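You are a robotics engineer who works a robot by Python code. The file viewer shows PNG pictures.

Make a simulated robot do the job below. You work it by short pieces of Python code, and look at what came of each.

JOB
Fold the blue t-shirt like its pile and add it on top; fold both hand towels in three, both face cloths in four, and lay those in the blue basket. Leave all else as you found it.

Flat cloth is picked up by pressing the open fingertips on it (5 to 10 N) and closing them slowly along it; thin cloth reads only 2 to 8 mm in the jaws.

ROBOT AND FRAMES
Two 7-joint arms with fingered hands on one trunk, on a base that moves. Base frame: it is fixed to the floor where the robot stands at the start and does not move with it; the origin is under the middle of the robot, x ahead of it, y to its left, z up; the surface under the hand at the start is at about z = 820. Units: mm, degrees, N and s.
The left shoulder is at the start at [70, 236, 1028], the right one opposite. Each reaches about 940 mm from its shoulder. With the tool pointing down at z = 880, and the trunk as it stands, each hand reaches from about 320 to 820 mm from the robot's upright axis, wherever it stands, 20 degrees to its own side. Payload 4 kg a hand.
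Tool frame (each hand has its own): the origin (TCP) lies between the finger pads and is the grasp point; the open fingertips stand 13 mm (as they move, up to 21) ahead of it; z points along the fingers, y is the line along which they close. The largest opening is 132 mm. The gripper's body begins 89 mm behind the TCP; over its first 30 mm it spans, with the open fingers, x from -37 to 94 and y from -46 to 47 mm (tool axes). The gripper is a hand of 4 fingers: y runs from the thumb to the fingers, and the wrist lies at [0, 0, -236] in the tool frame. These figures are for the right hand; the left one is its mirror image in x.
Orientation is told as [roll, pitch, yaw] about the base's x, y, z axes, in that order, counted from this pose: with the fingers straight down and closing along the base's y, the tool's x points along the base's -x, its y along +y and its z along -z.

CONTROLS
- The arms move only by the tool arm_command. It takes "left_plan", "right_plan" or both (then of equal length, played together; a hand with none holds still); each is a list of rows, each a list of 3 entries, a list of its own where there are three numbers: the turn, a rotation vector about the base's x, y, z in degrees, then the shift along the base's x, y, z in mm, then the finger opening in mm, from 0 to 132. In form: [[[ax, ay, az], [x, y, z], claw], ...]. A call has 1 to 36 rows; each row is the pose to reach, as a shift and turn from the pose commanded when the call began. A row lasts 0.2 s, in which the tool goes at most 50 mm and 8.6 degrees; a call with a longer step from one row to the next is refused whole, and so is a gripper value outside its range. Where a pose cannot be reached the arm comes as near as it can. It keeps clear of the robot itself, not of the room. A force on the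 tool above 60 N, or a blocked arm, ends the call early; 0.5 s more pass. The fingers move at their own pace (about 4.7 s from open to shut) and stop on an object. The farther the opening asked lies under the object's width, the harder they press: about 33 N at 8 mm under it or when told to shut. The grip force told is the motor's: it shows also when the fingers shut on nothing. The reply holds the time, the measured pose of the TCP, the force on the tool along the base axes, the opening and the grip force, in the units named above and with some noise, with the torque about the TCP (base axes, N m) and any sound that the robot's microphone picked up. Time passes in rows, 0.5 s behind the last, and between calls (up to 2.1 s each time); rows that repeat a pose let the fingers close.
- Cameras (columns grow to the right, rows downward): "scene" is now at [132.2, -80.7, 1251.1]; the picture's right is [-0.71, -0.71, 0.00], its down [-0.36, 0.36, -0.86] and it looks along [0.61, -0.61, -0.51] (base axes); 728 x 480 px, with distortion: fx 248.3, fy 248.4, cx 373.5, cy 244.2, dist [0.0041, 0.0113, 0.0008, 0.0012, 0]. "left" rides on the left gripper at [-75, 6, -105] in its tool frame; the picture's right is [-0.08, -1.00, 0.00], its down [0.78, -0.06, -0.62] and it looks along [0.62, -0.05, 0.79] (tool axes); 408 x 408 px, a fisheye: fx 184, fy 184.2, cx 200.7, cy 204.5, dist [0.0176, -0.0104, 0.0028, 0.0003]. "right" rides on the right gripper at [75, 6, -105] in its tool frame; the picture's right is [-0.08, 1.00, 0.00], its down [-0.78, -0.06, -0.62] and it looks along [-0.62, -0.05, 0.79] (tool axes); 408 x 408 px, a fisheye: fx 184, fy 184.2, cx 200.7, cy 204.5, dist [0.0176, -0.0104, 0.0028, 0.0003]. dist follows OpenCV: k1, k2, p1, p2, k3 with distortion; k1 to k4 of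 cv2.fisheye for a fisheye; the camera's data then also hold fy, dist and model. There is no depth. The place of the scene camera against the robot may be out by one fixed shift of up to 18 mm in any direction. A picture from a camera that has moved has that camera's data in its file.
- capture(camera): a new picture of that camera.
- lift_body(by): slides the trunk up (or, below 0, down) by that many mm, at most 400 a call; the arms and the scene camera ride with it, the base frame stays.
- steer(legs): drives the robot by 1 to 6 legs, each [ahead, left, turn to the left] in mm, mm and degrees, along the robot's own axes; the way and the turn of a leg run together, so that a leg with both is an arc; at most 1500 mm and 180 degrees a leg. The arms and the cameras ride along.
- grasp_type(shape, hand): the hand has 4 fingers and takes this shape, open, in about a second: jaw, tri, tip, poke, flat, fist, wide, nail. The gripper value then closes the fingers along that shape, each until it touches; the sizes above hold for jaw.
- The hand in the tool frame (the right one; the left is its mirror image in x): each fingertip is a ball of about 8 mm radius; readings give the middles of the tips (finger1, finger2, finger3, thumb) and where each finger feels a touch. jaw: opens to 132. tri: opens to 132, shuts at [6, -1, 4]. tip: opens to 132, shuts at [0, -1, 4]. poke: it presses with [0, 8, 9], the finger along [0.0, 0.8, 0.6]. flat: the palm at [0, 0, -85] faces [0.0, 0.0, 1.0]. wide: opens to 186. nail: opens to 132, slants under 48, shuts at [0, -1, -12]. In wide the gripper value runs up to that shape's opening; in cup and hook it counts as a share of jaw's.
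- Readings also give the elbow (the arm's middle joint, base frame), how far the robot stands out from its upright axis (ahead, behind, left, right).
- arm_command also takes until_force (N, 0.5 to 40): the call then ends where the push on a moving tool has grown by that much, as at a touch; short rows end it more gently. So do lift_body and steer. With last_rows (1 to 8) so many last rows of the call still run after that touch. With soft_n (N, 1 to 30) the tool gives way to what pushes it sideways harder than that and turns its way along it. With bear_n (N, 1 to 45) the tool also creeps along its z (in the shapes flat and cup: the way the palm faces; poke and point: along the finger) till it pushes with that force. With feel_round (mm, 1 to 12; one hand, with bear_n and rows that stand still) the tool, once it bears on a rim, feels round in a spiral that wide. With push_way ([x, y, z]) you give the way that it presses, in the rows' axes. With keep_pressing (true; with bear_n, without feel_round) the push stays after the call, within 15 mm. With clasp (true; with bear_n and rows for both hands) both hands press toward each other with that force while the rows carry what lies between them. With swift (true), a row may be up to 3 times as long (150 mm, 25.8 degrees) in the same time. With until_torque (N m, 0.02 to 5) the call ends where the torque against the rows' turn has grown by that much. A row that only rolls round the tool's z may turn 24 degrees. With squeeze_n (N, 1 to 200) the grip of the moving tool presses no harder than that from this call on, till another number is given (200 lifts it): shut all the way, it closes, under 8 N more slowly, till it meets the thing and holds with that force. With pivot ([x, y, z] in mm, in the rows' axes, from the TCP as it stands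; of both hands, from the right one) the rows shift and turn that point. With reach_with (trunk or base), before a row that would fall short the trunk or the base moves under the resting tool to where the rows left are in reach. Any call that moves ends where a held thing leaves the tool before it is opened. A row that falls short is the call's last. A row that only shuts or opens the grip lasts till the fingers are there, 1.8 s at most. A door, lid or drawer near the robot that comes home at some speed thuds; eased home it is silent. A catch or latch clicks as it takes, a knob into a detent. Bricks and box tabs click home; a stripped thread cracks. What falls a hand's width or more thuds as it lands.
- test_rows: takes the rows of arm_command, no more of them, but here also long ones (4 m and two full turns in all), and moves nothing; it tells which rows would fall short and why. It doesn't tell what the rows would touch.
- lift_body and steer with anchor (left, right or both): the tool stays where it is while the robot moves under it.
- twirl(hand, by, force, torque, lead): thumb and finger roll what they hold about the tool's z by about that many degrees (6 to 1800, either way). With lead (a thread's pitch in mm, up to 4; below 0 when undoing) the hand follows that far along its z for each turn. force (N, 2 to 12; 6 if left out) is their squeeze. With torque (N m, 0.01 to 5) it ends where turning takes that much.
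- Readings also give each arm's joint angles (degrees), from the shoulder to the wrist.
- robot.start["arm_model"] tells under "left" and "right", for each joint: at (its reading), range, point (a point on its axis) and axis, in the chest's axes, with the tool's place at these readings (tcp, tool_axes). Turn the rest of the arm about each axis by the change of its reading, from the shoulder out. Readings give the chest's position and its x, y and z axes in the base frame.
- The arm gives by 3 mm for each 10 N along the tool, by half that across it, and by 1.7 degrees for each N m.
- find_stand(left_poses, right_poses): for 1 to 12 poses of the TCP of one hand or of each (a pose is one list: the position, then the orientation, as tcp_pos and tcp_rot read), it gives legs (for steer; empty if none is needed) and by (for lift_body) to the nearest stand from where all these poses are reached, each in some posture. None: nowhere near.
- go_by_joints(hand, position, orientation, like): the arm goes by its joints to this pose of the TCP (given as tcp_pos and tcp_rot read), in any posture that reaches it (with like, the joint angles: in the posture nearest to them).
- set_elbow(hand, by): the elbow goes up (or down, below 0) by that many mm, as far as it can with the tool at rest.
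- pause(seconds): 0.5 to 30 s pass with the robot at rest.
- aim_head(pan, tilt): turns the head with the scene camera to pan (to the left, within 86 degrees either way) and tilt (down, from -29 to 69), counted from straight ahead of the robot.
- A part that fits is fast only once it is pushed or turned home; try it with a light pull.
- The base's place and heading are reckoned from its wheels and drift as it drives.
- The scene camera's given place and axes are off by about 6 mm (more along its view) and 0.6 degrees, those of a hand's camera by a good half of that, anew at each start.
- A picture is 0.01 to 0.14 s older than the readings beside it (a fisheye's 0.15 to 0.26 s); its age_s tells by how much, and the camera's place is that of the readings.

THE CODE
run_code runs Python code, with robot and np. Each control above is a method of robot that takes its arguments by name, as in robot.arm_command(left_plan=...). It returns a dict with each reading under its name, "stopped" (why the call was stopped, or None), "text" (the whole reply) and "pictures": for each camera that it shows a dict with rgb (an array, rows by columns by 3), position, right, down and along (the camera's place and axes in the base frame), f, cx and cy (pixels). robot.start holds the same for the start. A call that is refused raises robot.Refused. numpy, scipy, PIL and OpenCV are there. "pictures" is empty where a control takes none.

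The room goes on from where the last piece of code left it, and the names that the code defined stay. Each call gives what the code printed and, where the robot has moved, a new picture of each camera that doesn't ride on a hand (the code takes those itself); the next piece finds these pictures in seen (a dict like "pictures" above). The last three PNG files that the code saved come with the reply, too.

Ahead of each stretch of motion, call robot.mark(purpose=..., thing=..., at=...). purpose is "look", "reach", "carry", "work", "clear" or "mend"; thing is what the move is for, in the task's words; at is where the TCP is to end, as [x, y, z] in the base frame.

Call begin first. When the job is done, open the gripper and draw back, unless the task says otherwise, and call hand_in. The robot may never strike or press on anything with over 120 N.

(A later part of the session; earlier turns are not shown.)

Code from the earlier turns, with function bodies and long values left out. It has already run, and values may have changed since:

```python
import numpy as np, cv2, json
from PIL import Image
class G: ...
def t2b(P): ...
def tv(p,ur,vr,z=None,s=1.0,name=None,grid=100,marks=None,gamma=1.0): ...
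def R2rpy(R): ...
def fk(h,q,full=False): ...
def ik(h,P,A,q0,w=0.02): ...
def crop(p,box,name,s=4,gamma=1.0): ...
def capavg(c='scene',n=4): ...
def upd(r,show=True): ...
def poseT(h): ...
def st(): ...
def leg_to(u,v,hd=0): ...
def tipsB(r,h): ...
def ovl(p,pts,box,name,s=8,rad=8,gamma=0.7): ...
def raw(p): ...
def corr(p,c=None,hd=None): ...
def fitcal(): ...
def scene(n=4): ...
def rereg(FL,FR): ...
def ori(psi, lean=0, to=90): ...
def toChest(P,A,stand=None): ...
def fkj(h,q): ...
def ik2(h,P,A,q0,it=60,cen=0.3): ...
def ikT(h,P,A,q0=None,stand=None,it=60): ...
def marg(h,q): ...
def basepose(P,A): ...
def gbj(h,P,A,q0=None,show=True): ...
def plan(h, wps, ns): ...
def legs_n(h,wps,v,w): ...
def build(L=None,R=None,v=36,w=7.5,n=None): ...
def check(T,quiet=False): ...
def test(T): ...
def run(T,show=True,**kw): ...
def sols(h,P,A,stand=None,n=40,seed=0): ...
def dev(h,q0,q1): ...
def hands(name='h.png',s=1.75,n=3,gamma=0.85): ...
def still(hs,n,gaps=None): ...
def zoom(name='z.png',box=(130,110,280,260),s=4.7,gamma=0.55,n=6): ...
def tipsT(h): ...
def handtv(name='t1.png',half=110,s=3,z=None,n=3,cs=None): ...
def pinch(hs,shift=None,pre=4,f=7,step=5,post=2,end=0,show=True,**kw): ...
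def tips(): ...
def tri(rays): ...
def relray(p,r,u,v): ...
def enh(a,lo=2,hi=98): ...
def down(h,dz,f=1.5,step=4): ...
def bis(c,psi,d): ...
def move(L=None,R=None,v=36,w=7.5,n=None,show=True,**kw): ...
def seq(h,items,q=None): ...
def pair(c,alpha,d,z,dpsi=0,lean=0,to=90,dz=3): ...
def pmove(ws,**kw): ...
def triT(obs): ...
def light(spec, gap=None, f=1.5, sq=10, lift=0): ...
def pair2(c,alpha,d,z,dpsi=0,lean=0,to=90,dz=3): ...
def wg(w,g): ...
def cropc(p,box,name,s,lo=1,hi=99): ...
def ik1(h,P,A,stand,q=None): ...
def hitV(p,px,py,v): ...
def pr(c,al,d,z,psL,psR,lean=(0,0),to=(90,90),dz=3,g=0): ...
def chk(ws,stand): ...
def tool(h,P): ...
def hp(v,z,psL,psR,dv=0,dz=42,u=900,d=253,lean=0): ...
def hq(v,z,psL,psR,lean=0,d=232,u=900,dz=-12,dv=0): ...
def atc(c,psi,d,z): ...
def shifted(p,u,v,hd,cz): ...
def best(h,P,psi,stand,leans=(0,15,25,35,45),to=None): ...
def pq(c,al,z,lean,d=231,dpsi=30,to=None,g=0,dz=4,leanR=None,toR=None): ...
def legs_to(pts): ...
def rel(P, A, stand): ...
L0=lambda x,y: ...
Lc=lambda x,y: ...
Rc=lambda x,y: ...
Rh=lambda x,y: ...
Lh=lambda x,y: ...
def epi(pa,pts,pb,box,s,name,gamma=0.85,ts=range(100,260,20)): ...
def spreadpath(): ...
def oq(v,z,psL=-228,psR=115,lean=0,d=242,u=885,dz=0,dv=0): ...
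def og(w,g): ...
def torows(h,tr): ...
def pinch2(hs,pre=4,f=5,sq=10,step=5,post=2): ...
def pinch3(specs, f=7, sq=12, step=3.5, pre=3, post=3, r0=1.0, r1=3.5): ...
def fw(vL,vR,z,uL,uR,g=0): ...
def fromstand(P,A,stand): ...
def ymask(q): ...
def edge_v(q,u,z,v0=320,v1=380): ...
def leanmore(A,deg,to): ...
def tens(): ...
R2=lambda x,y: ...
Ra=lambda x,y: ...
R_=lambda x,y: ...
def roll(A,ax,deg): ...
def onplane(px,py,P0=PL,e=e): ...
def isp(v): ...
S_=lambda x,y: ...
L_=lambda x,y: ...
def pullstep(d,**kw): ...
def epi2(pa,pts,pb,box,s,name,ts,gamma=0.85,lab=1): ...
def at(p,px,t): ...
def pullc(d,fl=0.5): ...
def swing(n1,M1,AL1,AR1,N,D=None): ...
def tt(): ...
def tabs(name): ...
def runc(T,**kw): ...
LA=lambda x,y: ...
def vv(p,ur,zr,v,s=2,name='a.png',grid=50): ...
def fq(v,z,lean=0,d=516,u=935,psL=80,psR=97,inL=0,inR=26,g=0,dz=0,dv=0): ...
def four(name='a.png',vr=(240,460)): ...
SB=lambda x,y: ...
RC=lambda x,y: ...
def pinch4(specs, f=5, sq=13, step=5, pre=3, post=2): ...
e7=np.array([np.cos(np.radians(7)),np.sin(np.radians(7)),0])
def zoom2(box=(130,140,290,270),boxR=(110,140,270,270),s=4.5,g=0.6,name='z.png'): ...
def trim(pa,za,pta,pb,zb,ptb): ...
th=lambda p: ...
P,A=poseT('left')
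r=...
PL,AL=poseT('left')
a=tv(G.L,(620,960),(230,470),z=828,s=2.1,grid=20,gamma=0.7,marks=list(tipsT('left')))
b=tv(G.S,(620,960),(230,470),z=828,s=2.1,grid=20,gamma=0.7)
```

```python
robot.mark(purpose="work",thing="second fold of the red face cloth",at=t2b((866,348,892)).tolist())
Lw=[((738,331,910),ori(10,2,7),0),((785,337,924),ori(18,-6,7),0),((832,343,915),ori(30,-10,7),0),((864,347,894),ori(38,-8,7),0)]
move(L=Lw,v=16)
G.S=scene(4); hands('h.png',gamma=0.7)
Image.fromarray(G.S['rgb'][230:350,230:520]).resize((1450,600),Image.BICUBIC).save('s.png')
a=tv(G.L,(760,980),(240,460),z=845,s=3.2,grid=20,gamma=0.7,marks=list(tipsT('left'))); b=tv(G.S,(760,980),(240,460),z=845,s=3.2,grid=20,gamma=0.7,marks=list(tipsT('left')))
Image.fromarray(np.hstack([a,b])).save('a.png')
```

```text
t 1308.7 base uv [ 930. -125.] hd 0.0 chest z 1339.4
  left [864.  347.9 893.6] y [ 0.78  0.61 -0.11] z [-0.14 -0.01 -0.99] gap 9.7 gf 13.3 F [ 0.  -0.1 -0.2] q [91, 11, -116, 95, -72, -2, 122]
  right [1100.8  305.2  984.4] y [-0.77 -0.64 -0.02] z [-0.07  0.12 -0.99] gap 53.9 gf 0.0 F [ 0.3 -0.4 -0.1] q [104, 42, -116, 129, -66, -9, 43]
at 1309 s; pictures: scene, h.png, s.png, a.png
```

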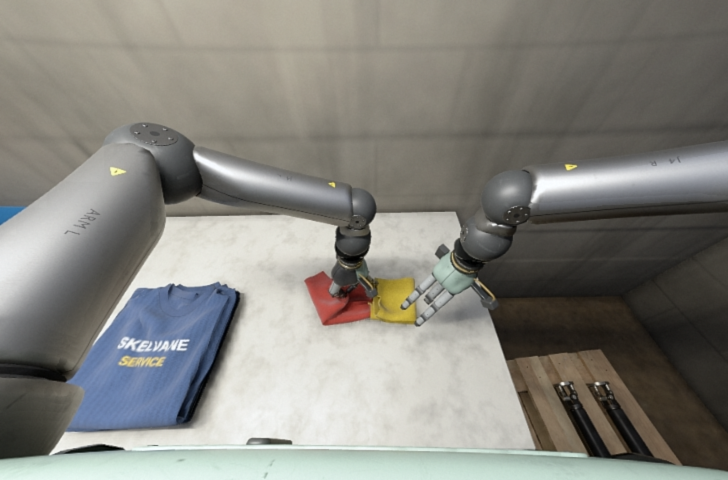

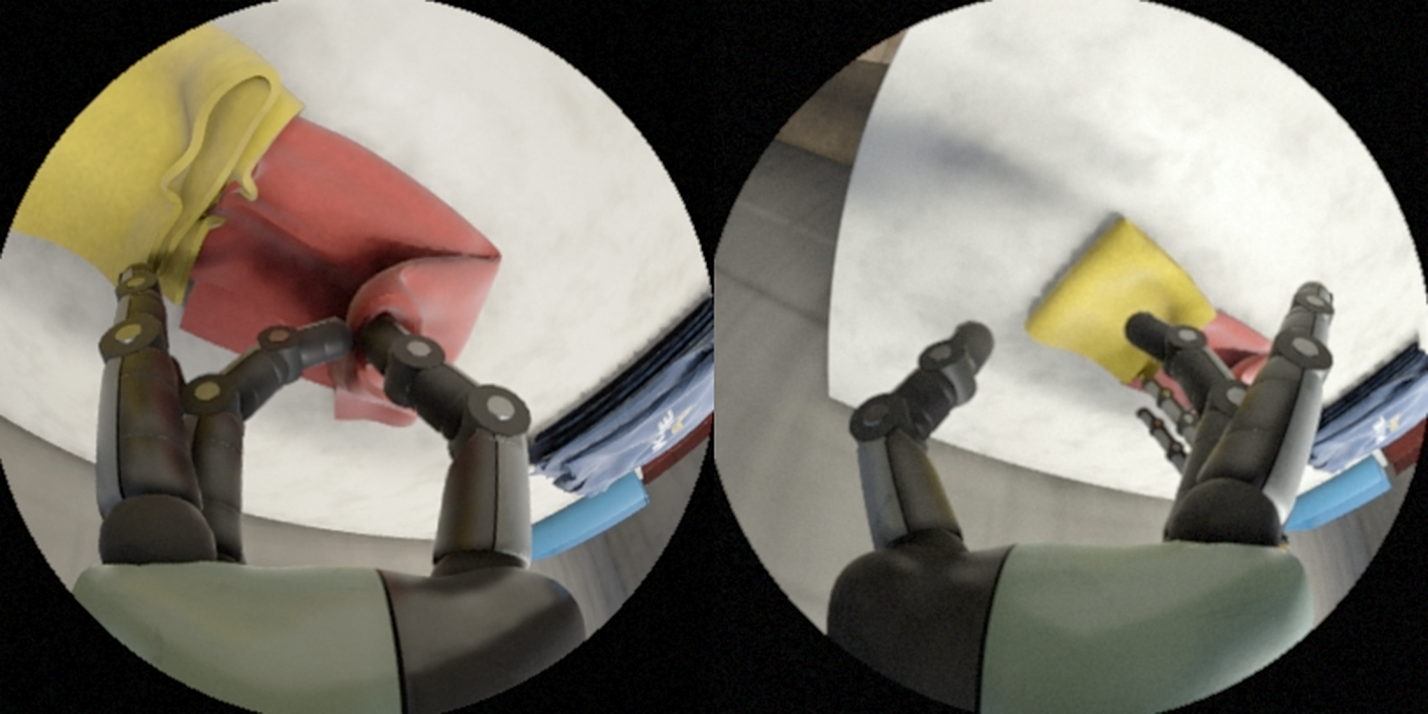

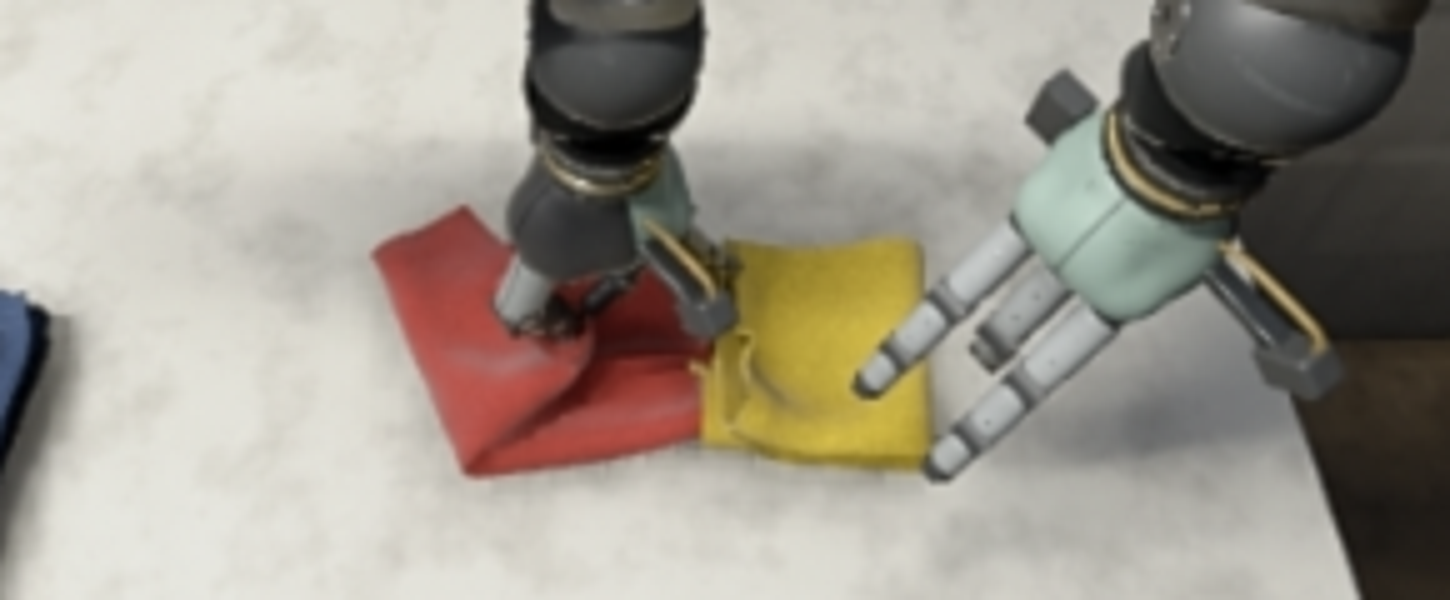

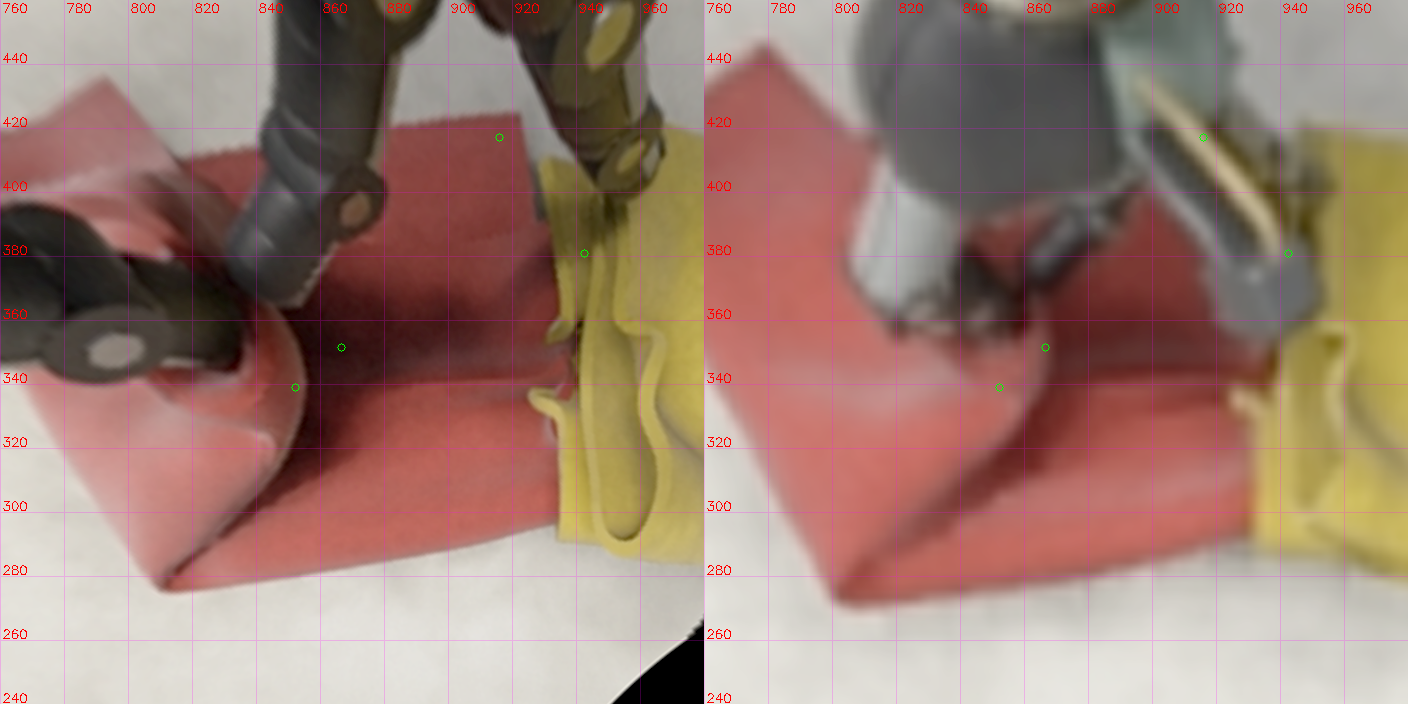

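```python
G.S=scene(8); G.L=capavg('left',8); G.R=capavg('right',8)
crop(G.L,(160,120,300,260),'z.png',s=7.5,gamma=0.75)
crop(G.S,(295,260,385,335),'s.png',s=12,gamma=0.8)
crop(G.R,(230,165,330,265),'y.png',s=9,gamma=0.7)
```

```text
at 1309 s; pictures: z.png, s.png, y.png
```

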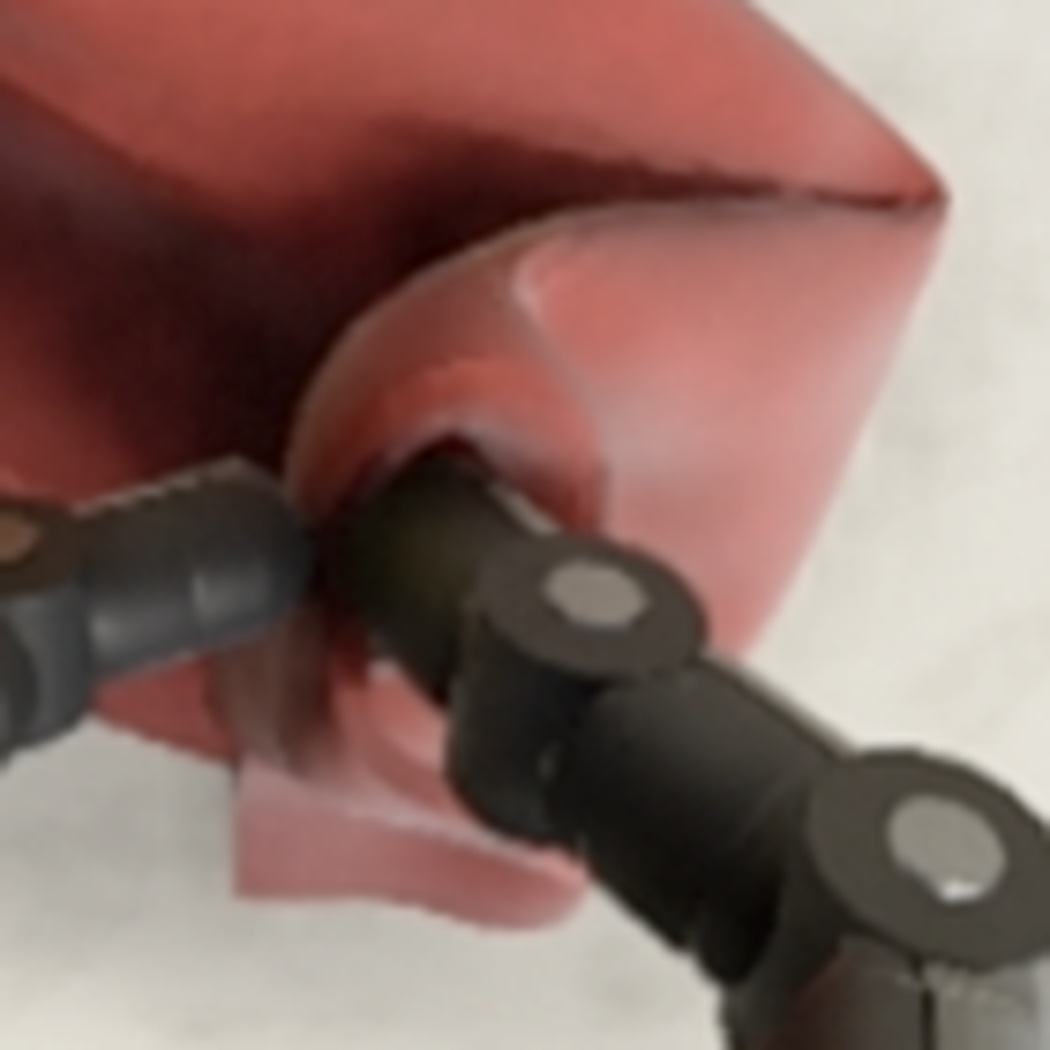

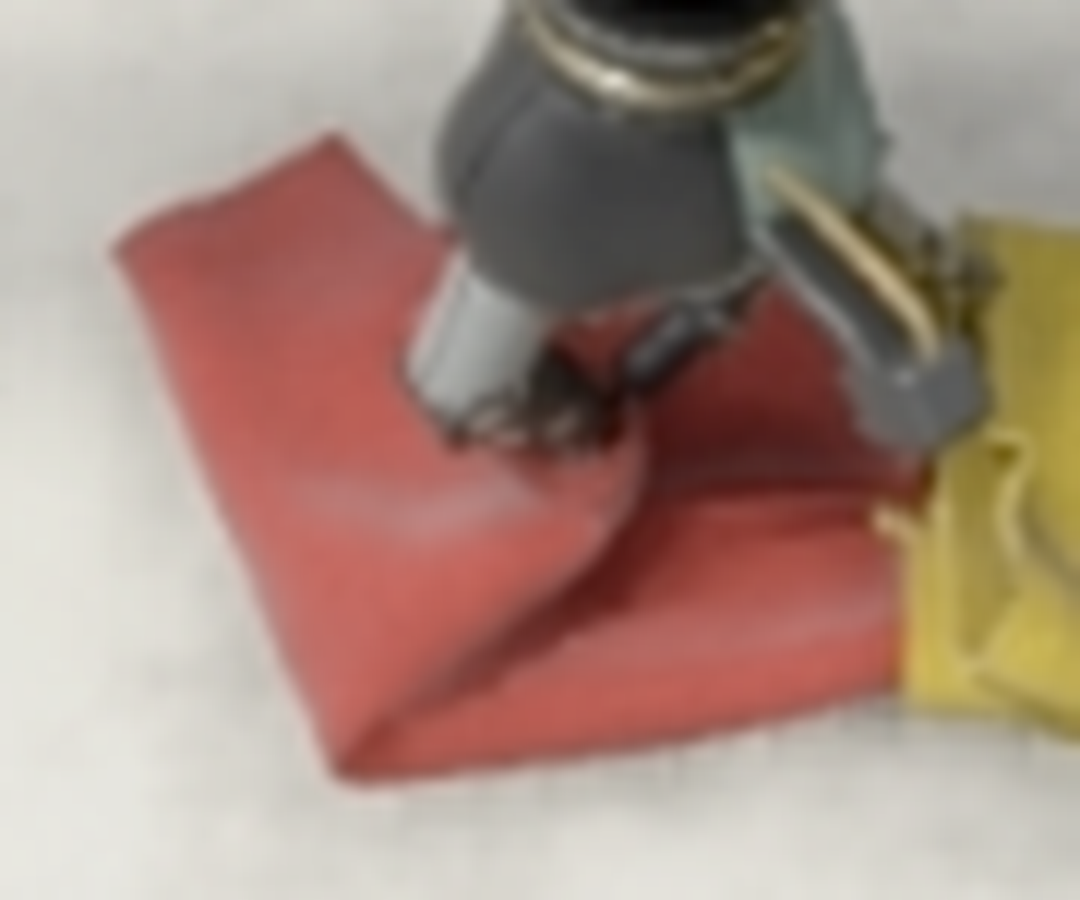

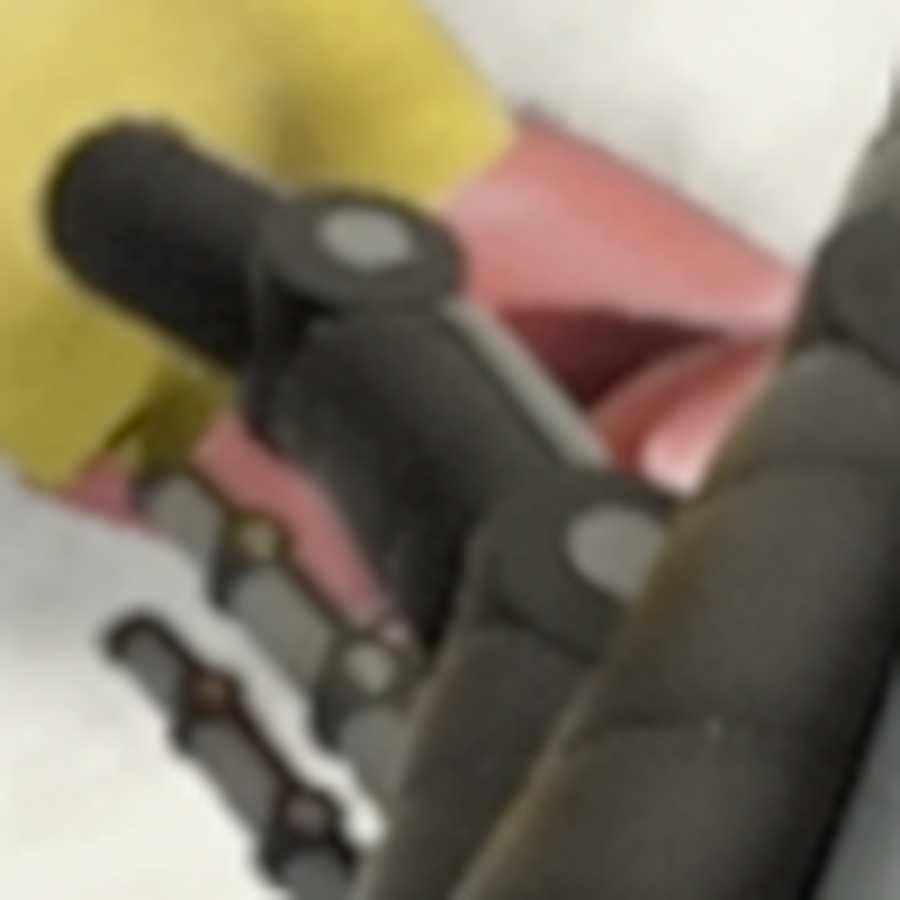

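```python
robot.mark(purpose="mend",thing="red face cloth: lay its end back out",at=t2b((712,325,888)).tolist())
Lw=[((832,343,917),ori(28,-8,7),0),((785,336,930),ori(16,-2,7),0),((740,329,917),ori(8,5,7),0),((710,325,888),ori(7,9,7),0)]
move(L=Lw,v=18)
G.S=scene(4); G.L=capavg('left',4); crop(G.L,(60,60,340,280),'z.png',s=4,gamma=0.65)
a=tv(G.L,(620,960),(230,470),z=828,s=2.1,grid=20,gamma=0.7,marks=list(tipsT('left'))); b=tv(G.S,(620,960),(230,470),z=828,s=2.1,grid=20,gamma=0.7)
Image.fromarray(np.hstack([a,b])).save('a.png')
```

```text
t 1312.3 base uv [ 930. -125.] hd 0.0 chest z 1334.2
  left [709.5 324.4 887.2] y [0.98 0.12 0.16] z [ 0.16  0.01 -0.99] gap 9.0 gf 12.8 F [0.1 0.1 0.2] q [94, 50, -122, 114, -54, -5, 67]
  right [1099.6  305.3  984.5] y [-0.77 -0.64 -0.03] z [-0.07  0.12 -0.99] gap 53.9 gf 0.0 F [ 0.4 -0.4 -0.1] q [105, 43, -116, 129, -66, -8, 43]
at 1312 s; pictures: scene, z.png, a.png
```

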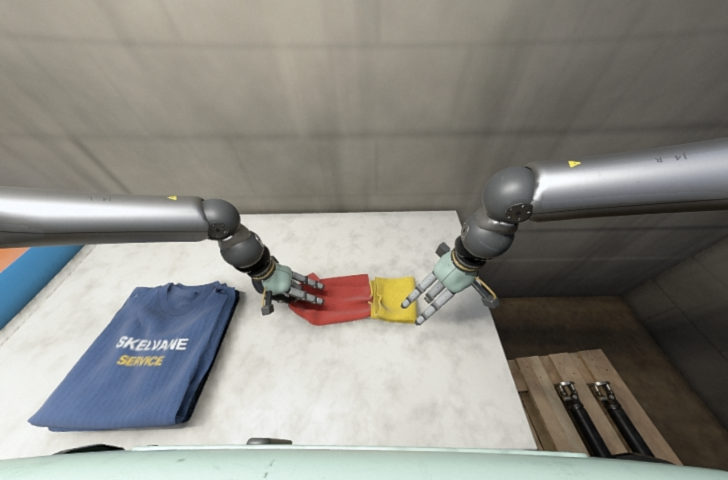

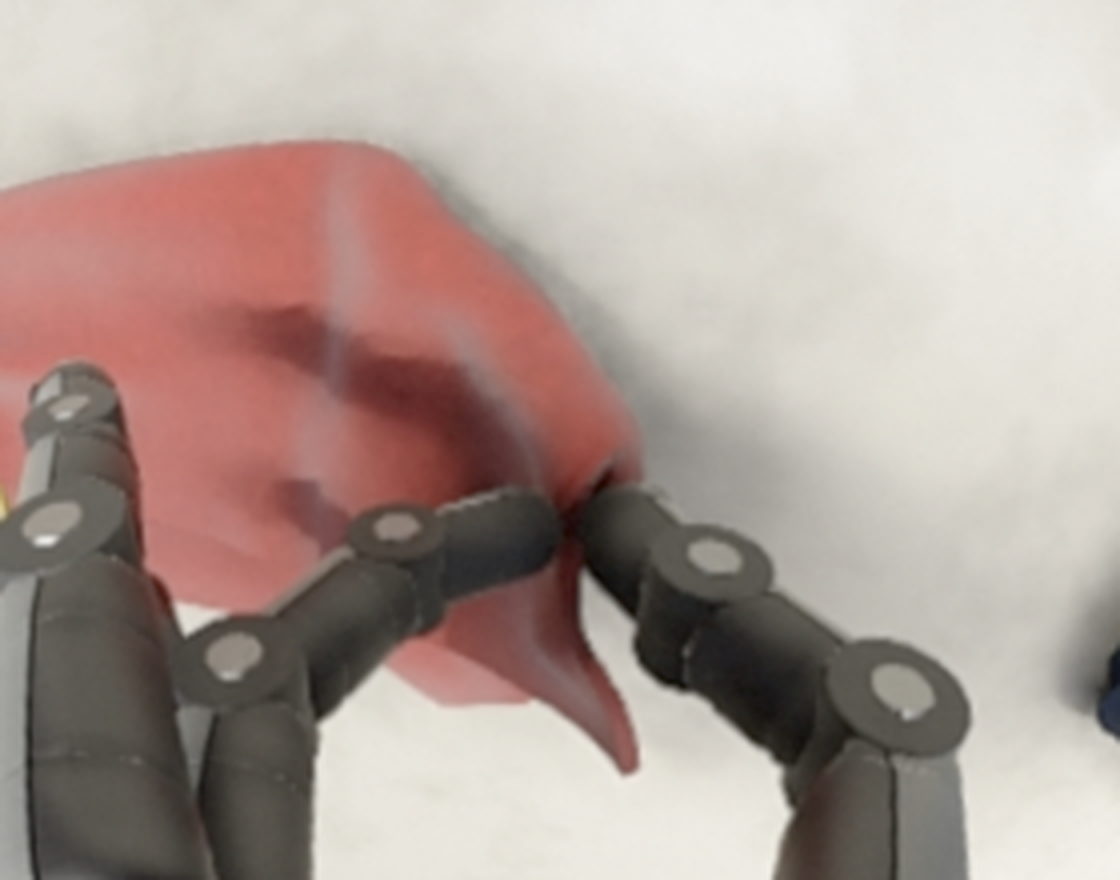

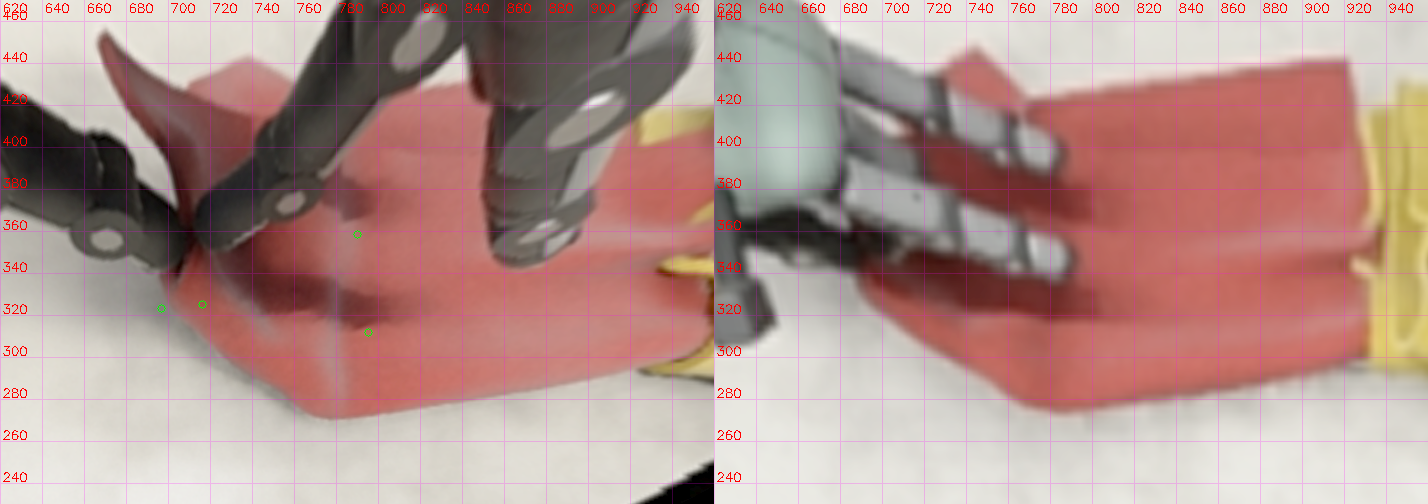

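```python
robot.mark(purpose="work",thing="second fold of the red face cloth",at=t2b((872,338,884)).tolist())
Lw=[((740,326,915),ori(12,2,7),0),((787,329,927),ori(25,-5,7),0),((836,333,914),ori(45,-8,7),0),((870,337,886),ori(62,-4,7),0)]
move(L=Lw,v=18)
G.S=scene(6); G.L=capavg('left',6); crop(G.L,(80,60,340,280),'z.png',s=4.5,gamma=0.7)
crop(G.S,(295,260,385,335),'s.png',s=11,gamma=0.8)
```

```text
t 1315.9 base uv [ 930. -125.] hd 0.0 chest z 1336.6
  left [870.8 337.  886.2] y [ 0.47  0.88 -0.04] z [-0.07 -0.01 -1.  ] gap 9.0 gf 12.9 F [ 0.1 -0.1  0. ] q [89, 14, -114, 98, -70, -5, 146]
  right [1100.7  305.2  984.9] y [-0.77 -0.64 -0.02] z [-0.07  0.12 -0.99] gap 53.9 gf 0.0 F [ 0.3 -0.4  0. ] q [104, 42, -116, 129, -66, -8, 43]
at 1316 s; pictures: scene, z.png, s.png
```

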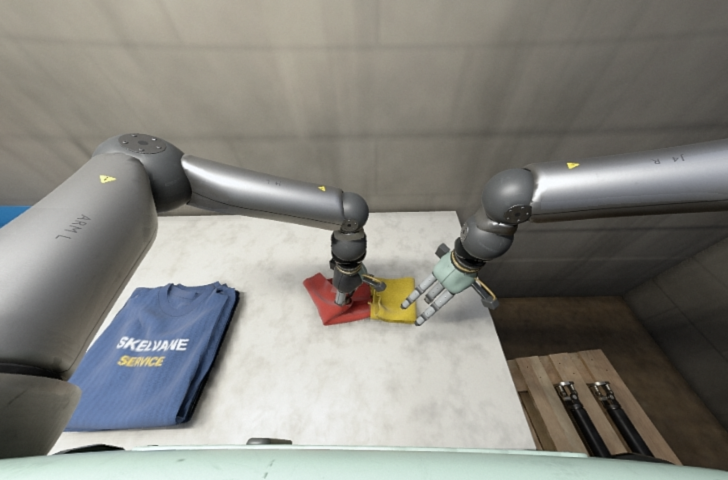

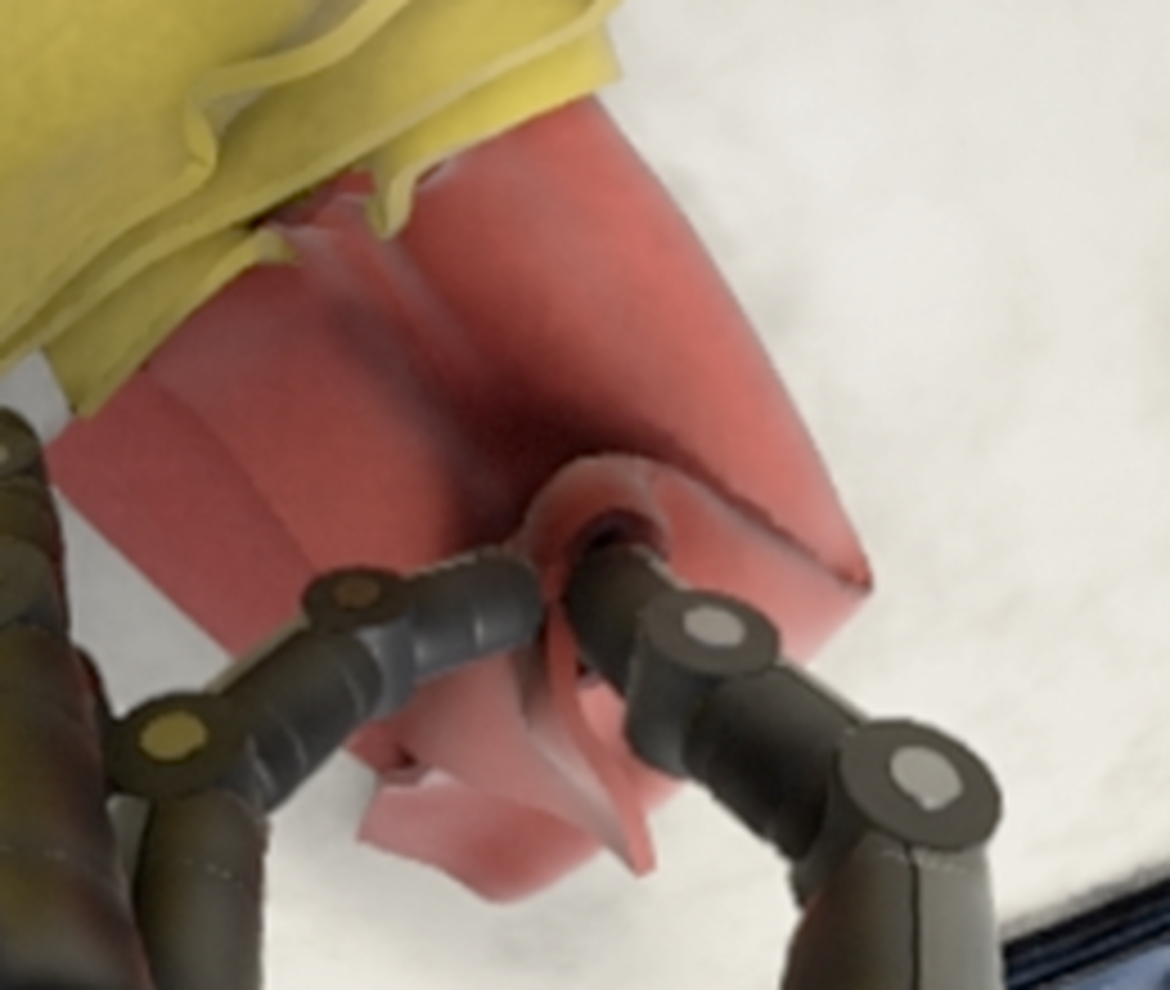

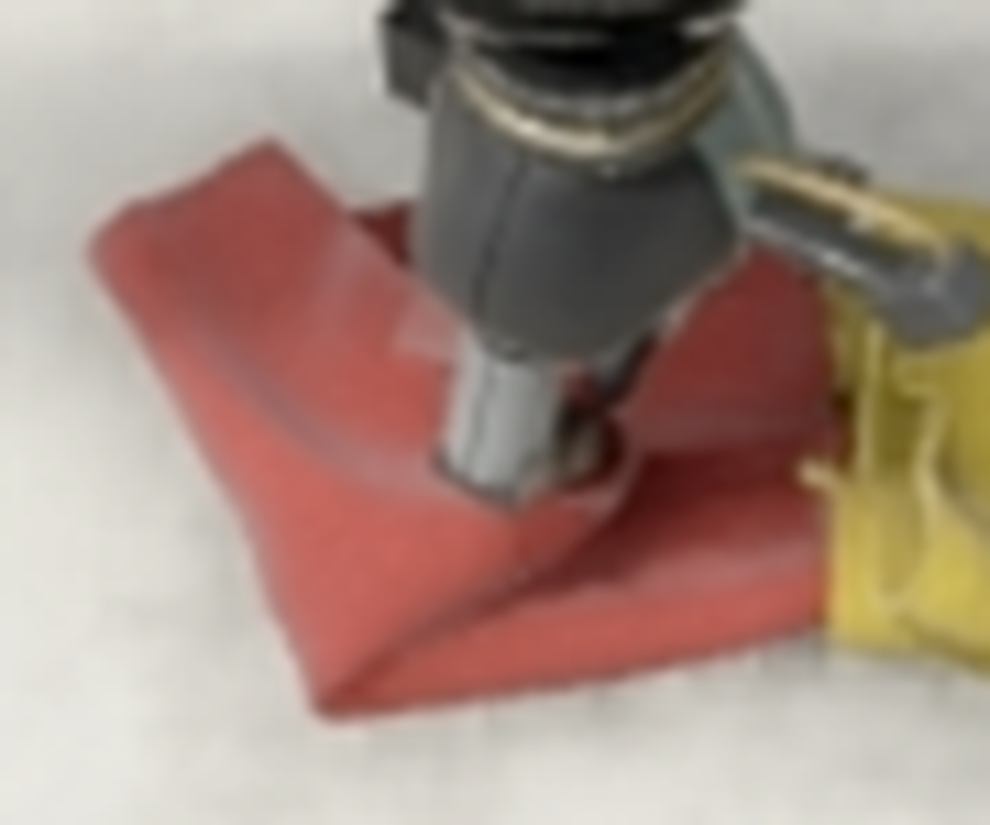

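```python
robot.mark(purpose="work",thing="inner layer of the red face cloth",at=t2b((882,348,888)).tolist())
move(L=[((874,342,892),ori(25,2,0),0),((882,348,888),ori(-22,8,0),0)],v=12,w=8)
G.S=scene(6); G.L=capavg('left',6); crop(G.L,(80,60,340,280),'z.png',s=4.5,gamma=0.7)
crop(G.S,(295,260,385,335),'s.png',s=11,gamma=0.8)
print(tipsT('left').round())
```

```text
t 1318.6 base uv [ 930. -125.] hd 0.0 chest z 1340.5
  left [881.5 349.1 888.2] y [ 0.92 -0.37  0.13] z [ 0.14 -0.   -0.99] gap 8.4 gf 12.4 F [-0.1  0.1  0.1] q [95, 19, -124, 102, -49, -1, 60]
  right [1100.6  305.1  984.9] y [-0.77 -0.64 -0.02] z [-0.07  0.12 -0.99] gap 53.9 gf 0.0 F [ 0.4 -0.4  0.1] q [104, 42, -116, 129, -66, -9, 43]
[[951. 296. 897.]
 [888. 346. 887.]
 [969. 339. 900.]
 [870. 354. 884.]]
at 1319 s; pictures: scene, z.png, s.png
```

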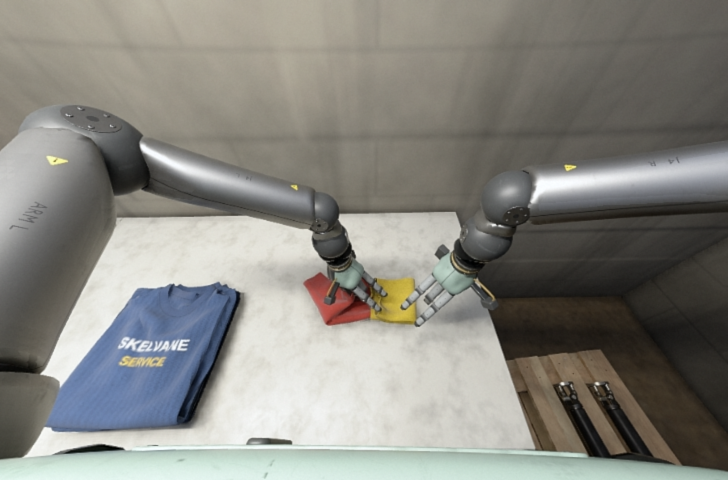

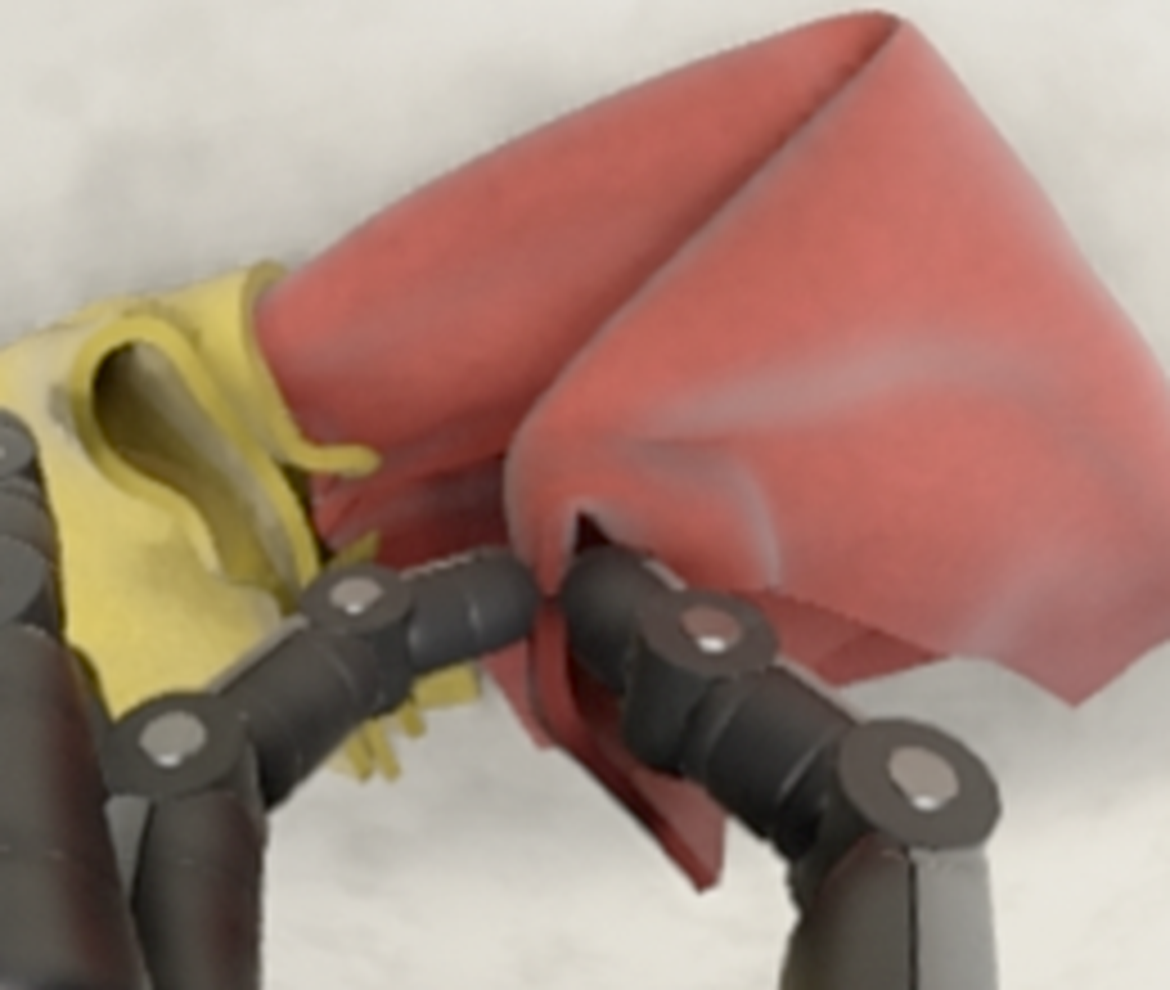

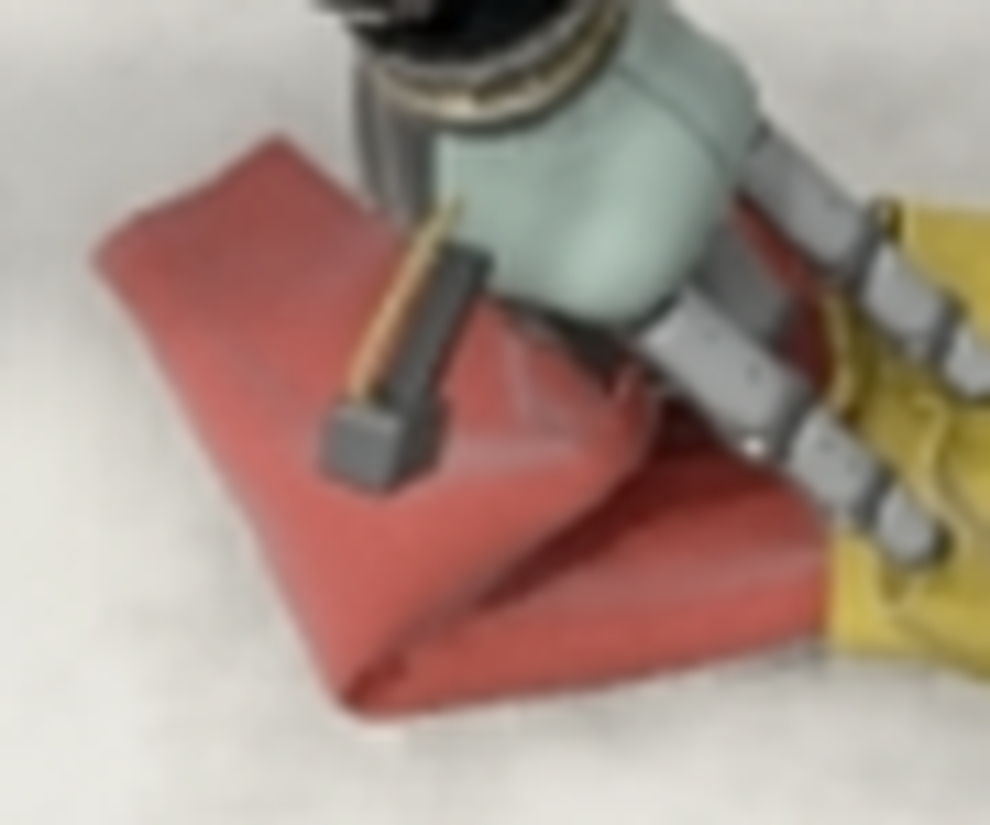

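```python
robot.mark(purpose="clear",thing="inner layer of the red face cloth",at=t2b((860,385,950)).tolist())
def thp(p,A,g): return np.array(p,float)-A@np.array([0,-(g/2+9),4])
A1=ori(-18,13,-10); A2=ori(-10,18,-10)
move(L=[(thp((875,356,878),A1,14),A1,14),(thp((886,370,874),A2,26),A2,26),(thp((912,382,872),A2,32),A2,32),(thp((916,382,900),A2,34),A2,34),((880,380,955),ori(0,10,0),40)],v=10,w=7)
G.S=scene(6); G.L=capavg('left',6); crop(G.L,(80,60,340,280),'z.png',s=4.5,gamma=0.7)
a=tv(G.L,(720,980),(230,480),z=840,s=2.7,grid=20,gamma=0.7); b=tv(G.S,(720,980),(230,480),z=840,s=2.7,grid=20,gamma=0.7)
Image.fromarray(np.hstack([a,b])).save('a.png')
```

```text
t 1323.1 base uv [ 930. -125.] hd 0.0 chest z 1342.1
  left [879.7 379.7 954.8] y [ 0.99 -0.    0.17] z [ 0.17  0.   -0.99] gap 38.9 gf 0.0 F [ 0.2 -0.   0.2] q [99, 23, -117, 102, -56, 5, 78]
  right [1100.5  305.2  984.8] y [-0.77 -0.64 -0.02] z [-0.07  0.12 -0.99] gap 53.9 gf 0.0 F [ 0.4 -0.3  0.1] q [104, 42, -116, 128, -66, -9, 43]
at 1323 s; pictures: scene, z.png, a.png
```

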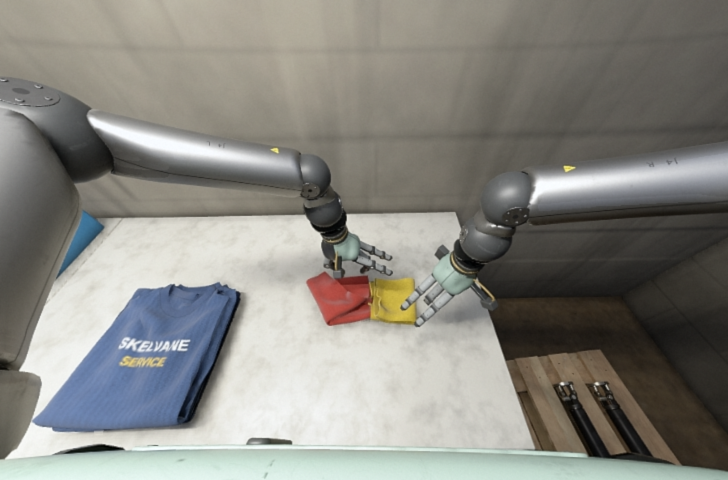

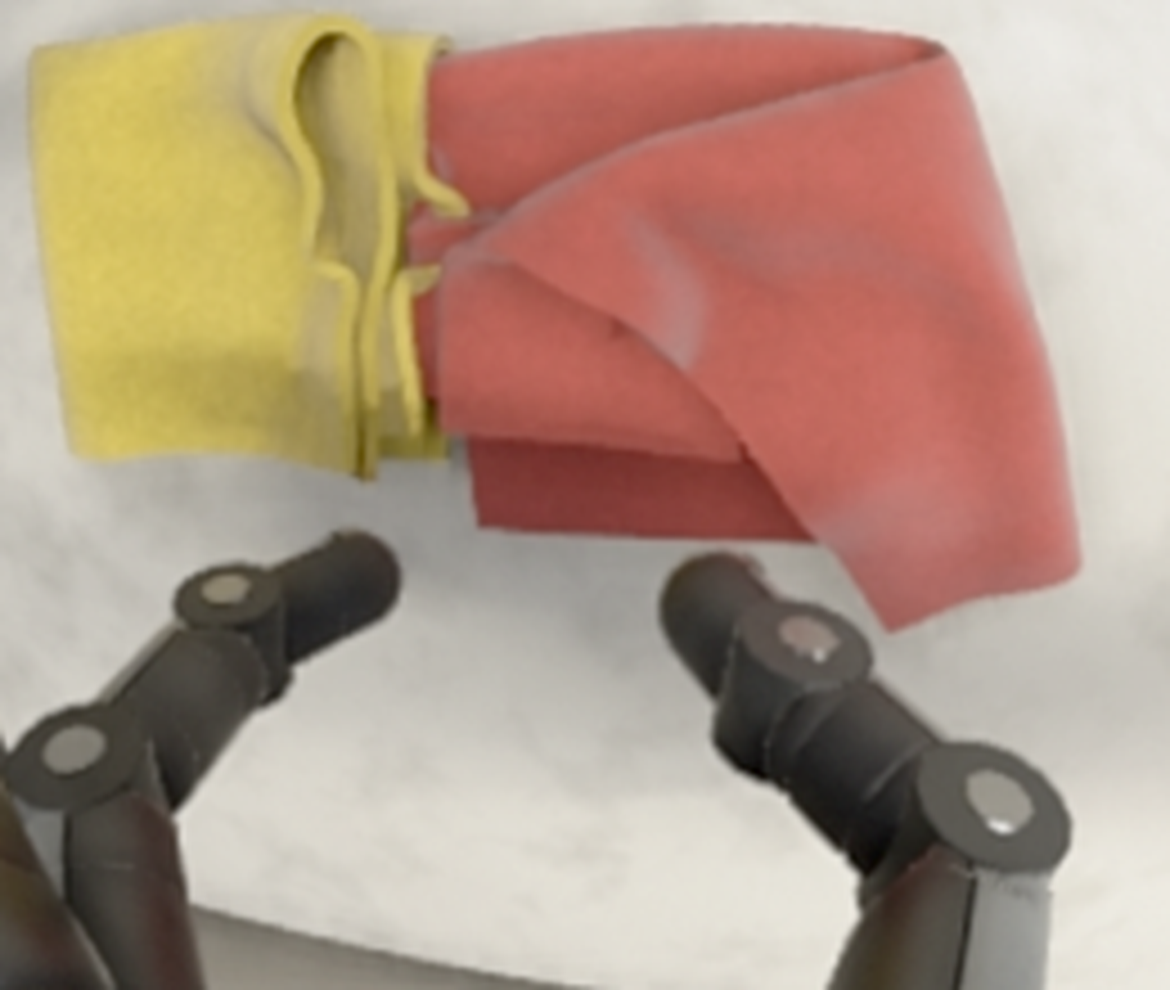

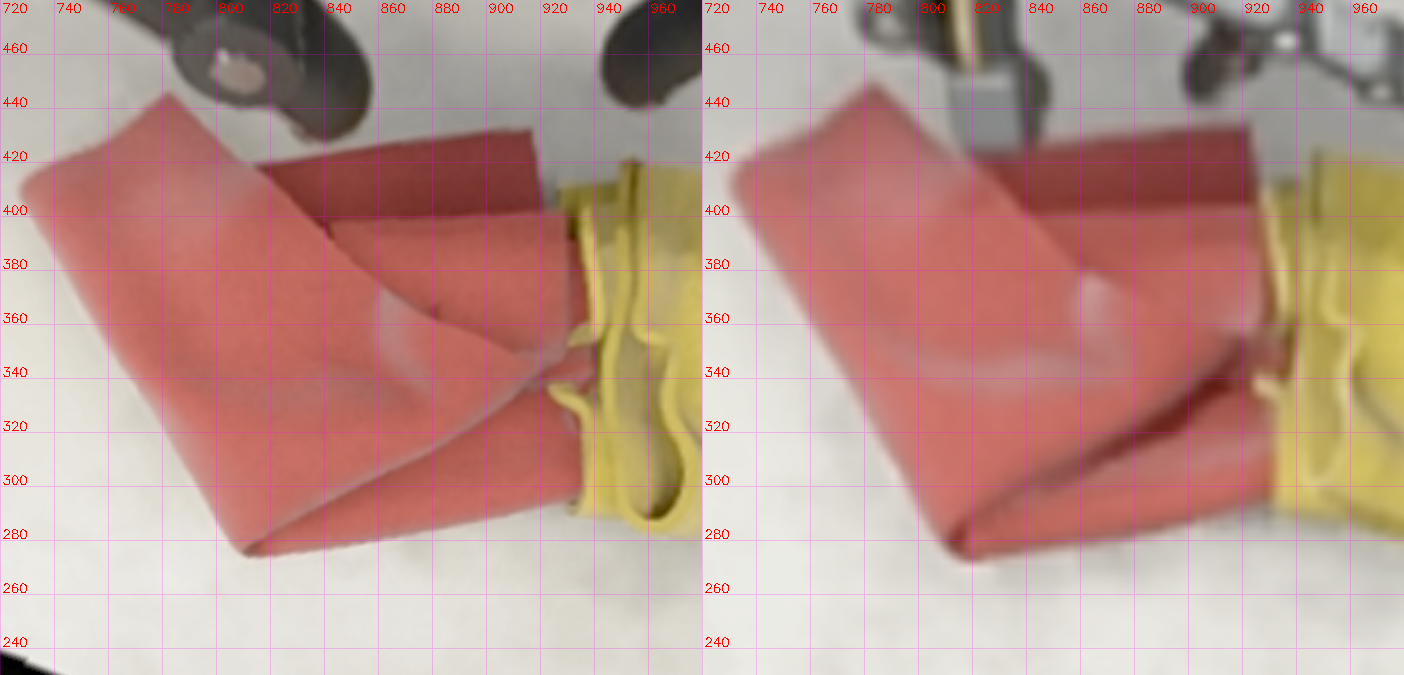

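```python
print(trim(G.L,840,(783,445),G.S,840,(783,450)), trim(G.L,840,(728,410),G.S,840,(730,413)), trim(G.L,840,(917,432),G.S,840,(922,434)), trim(G.L,840,(812,274),G.S,840,(816,273)), trim(G.L,840,(928,402),G.S,840,(925,403)))
robot.mark(purpose="reach",thing="rear corner of the red face cloth's outer layer",at=t2b((780,436,885)).tolist())
move(L=[((760,320,985),ori(-15,10,0),42),((610,260,990),ori(-30,12,0),45)],R=[((980,370,975),ori(221,7,222),45),((800,430,925),ori(222,6,222),40),((780,436,880),ori(222,6,222),38)],v=32)
G.S=scene(4); G.R=capavg('right',6); crop(G.R,(80,60,340,280),'z.png',s=4.5,gamma=0.85)
a=tv(G.R,(700,880),(340,520),z=826,s=3.9,grid=20,gamma=0.85,marks=list(tipsT('right'))); b=tv(G.S,(700,880),(340,520),z=826,s=3.9,grid=20,gamma=0.7)
Image.fromarray(np.hstack([a,b])).save('a.png'); print(tipsT('right').round())
```

```text
(array([783., 446., 842.]), [2.1, 2.1]) (array([733., 407., 849.]), [1.0, 1.0]) (array([922., 444., 821.]), [1.0, 1.0]) (array([814., 274., 839.]), [2.0, 2.0]) (array([925., 397., 850.]), [0.1, 0.1])
Traceback (most recent call last):
  File "code404", line 4, in <module>
    move(L=[((760,320,985),ori(-15,10,0),42),((610,260,990),ori(-30,12,0),45)],R=[((980,370,975),ori(221,7,222),45),((800,430,925),ori(222,6,222),40),((780,436,880),ori(222,6,222),38)],v=32)
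    ~~~~^^^^^^^^^^^^^^^^^^^^^^^^^^^^^^^^^^^^^^^^^^^^^^^^^^^^^^^^^^^^^^^^^^^^^^^^^^^^^^^^^^^^^^^^^^^^^^^^^^^^^^^^^^^^^^^^^^^^^^^^^^^^^^^^^^^^^^^^^^^^^^^^^^^^^^^^^^^^^^^^^^^^^^^^^^^^^^^^^^^^^^
  File "code42", line 3, in move
    T=build(L,R,v,w,n); N=len(next(iter(T.values()))); idx=np.unique(np.linspace(0,N-1,min(N,36)).round().astype(int))
  File "code13", line 29, in build
    ns=np.ceil(np.max([legs_n(h,x,v,w) for h,x in W.items()],0)).astype(int)
               ~~~~~~^^^^^^^^^^^^^^^^^^^^^^^^^^^^^^^^^^^^^^^^^^
ValueError: setting an array element with a sequence. The requested array has an inhomogeneous shape after 1 dimensions. The detected shape was (2,) + inhomogeneous part.
at 1323 s; pictures: none, as the robot has not moved
```

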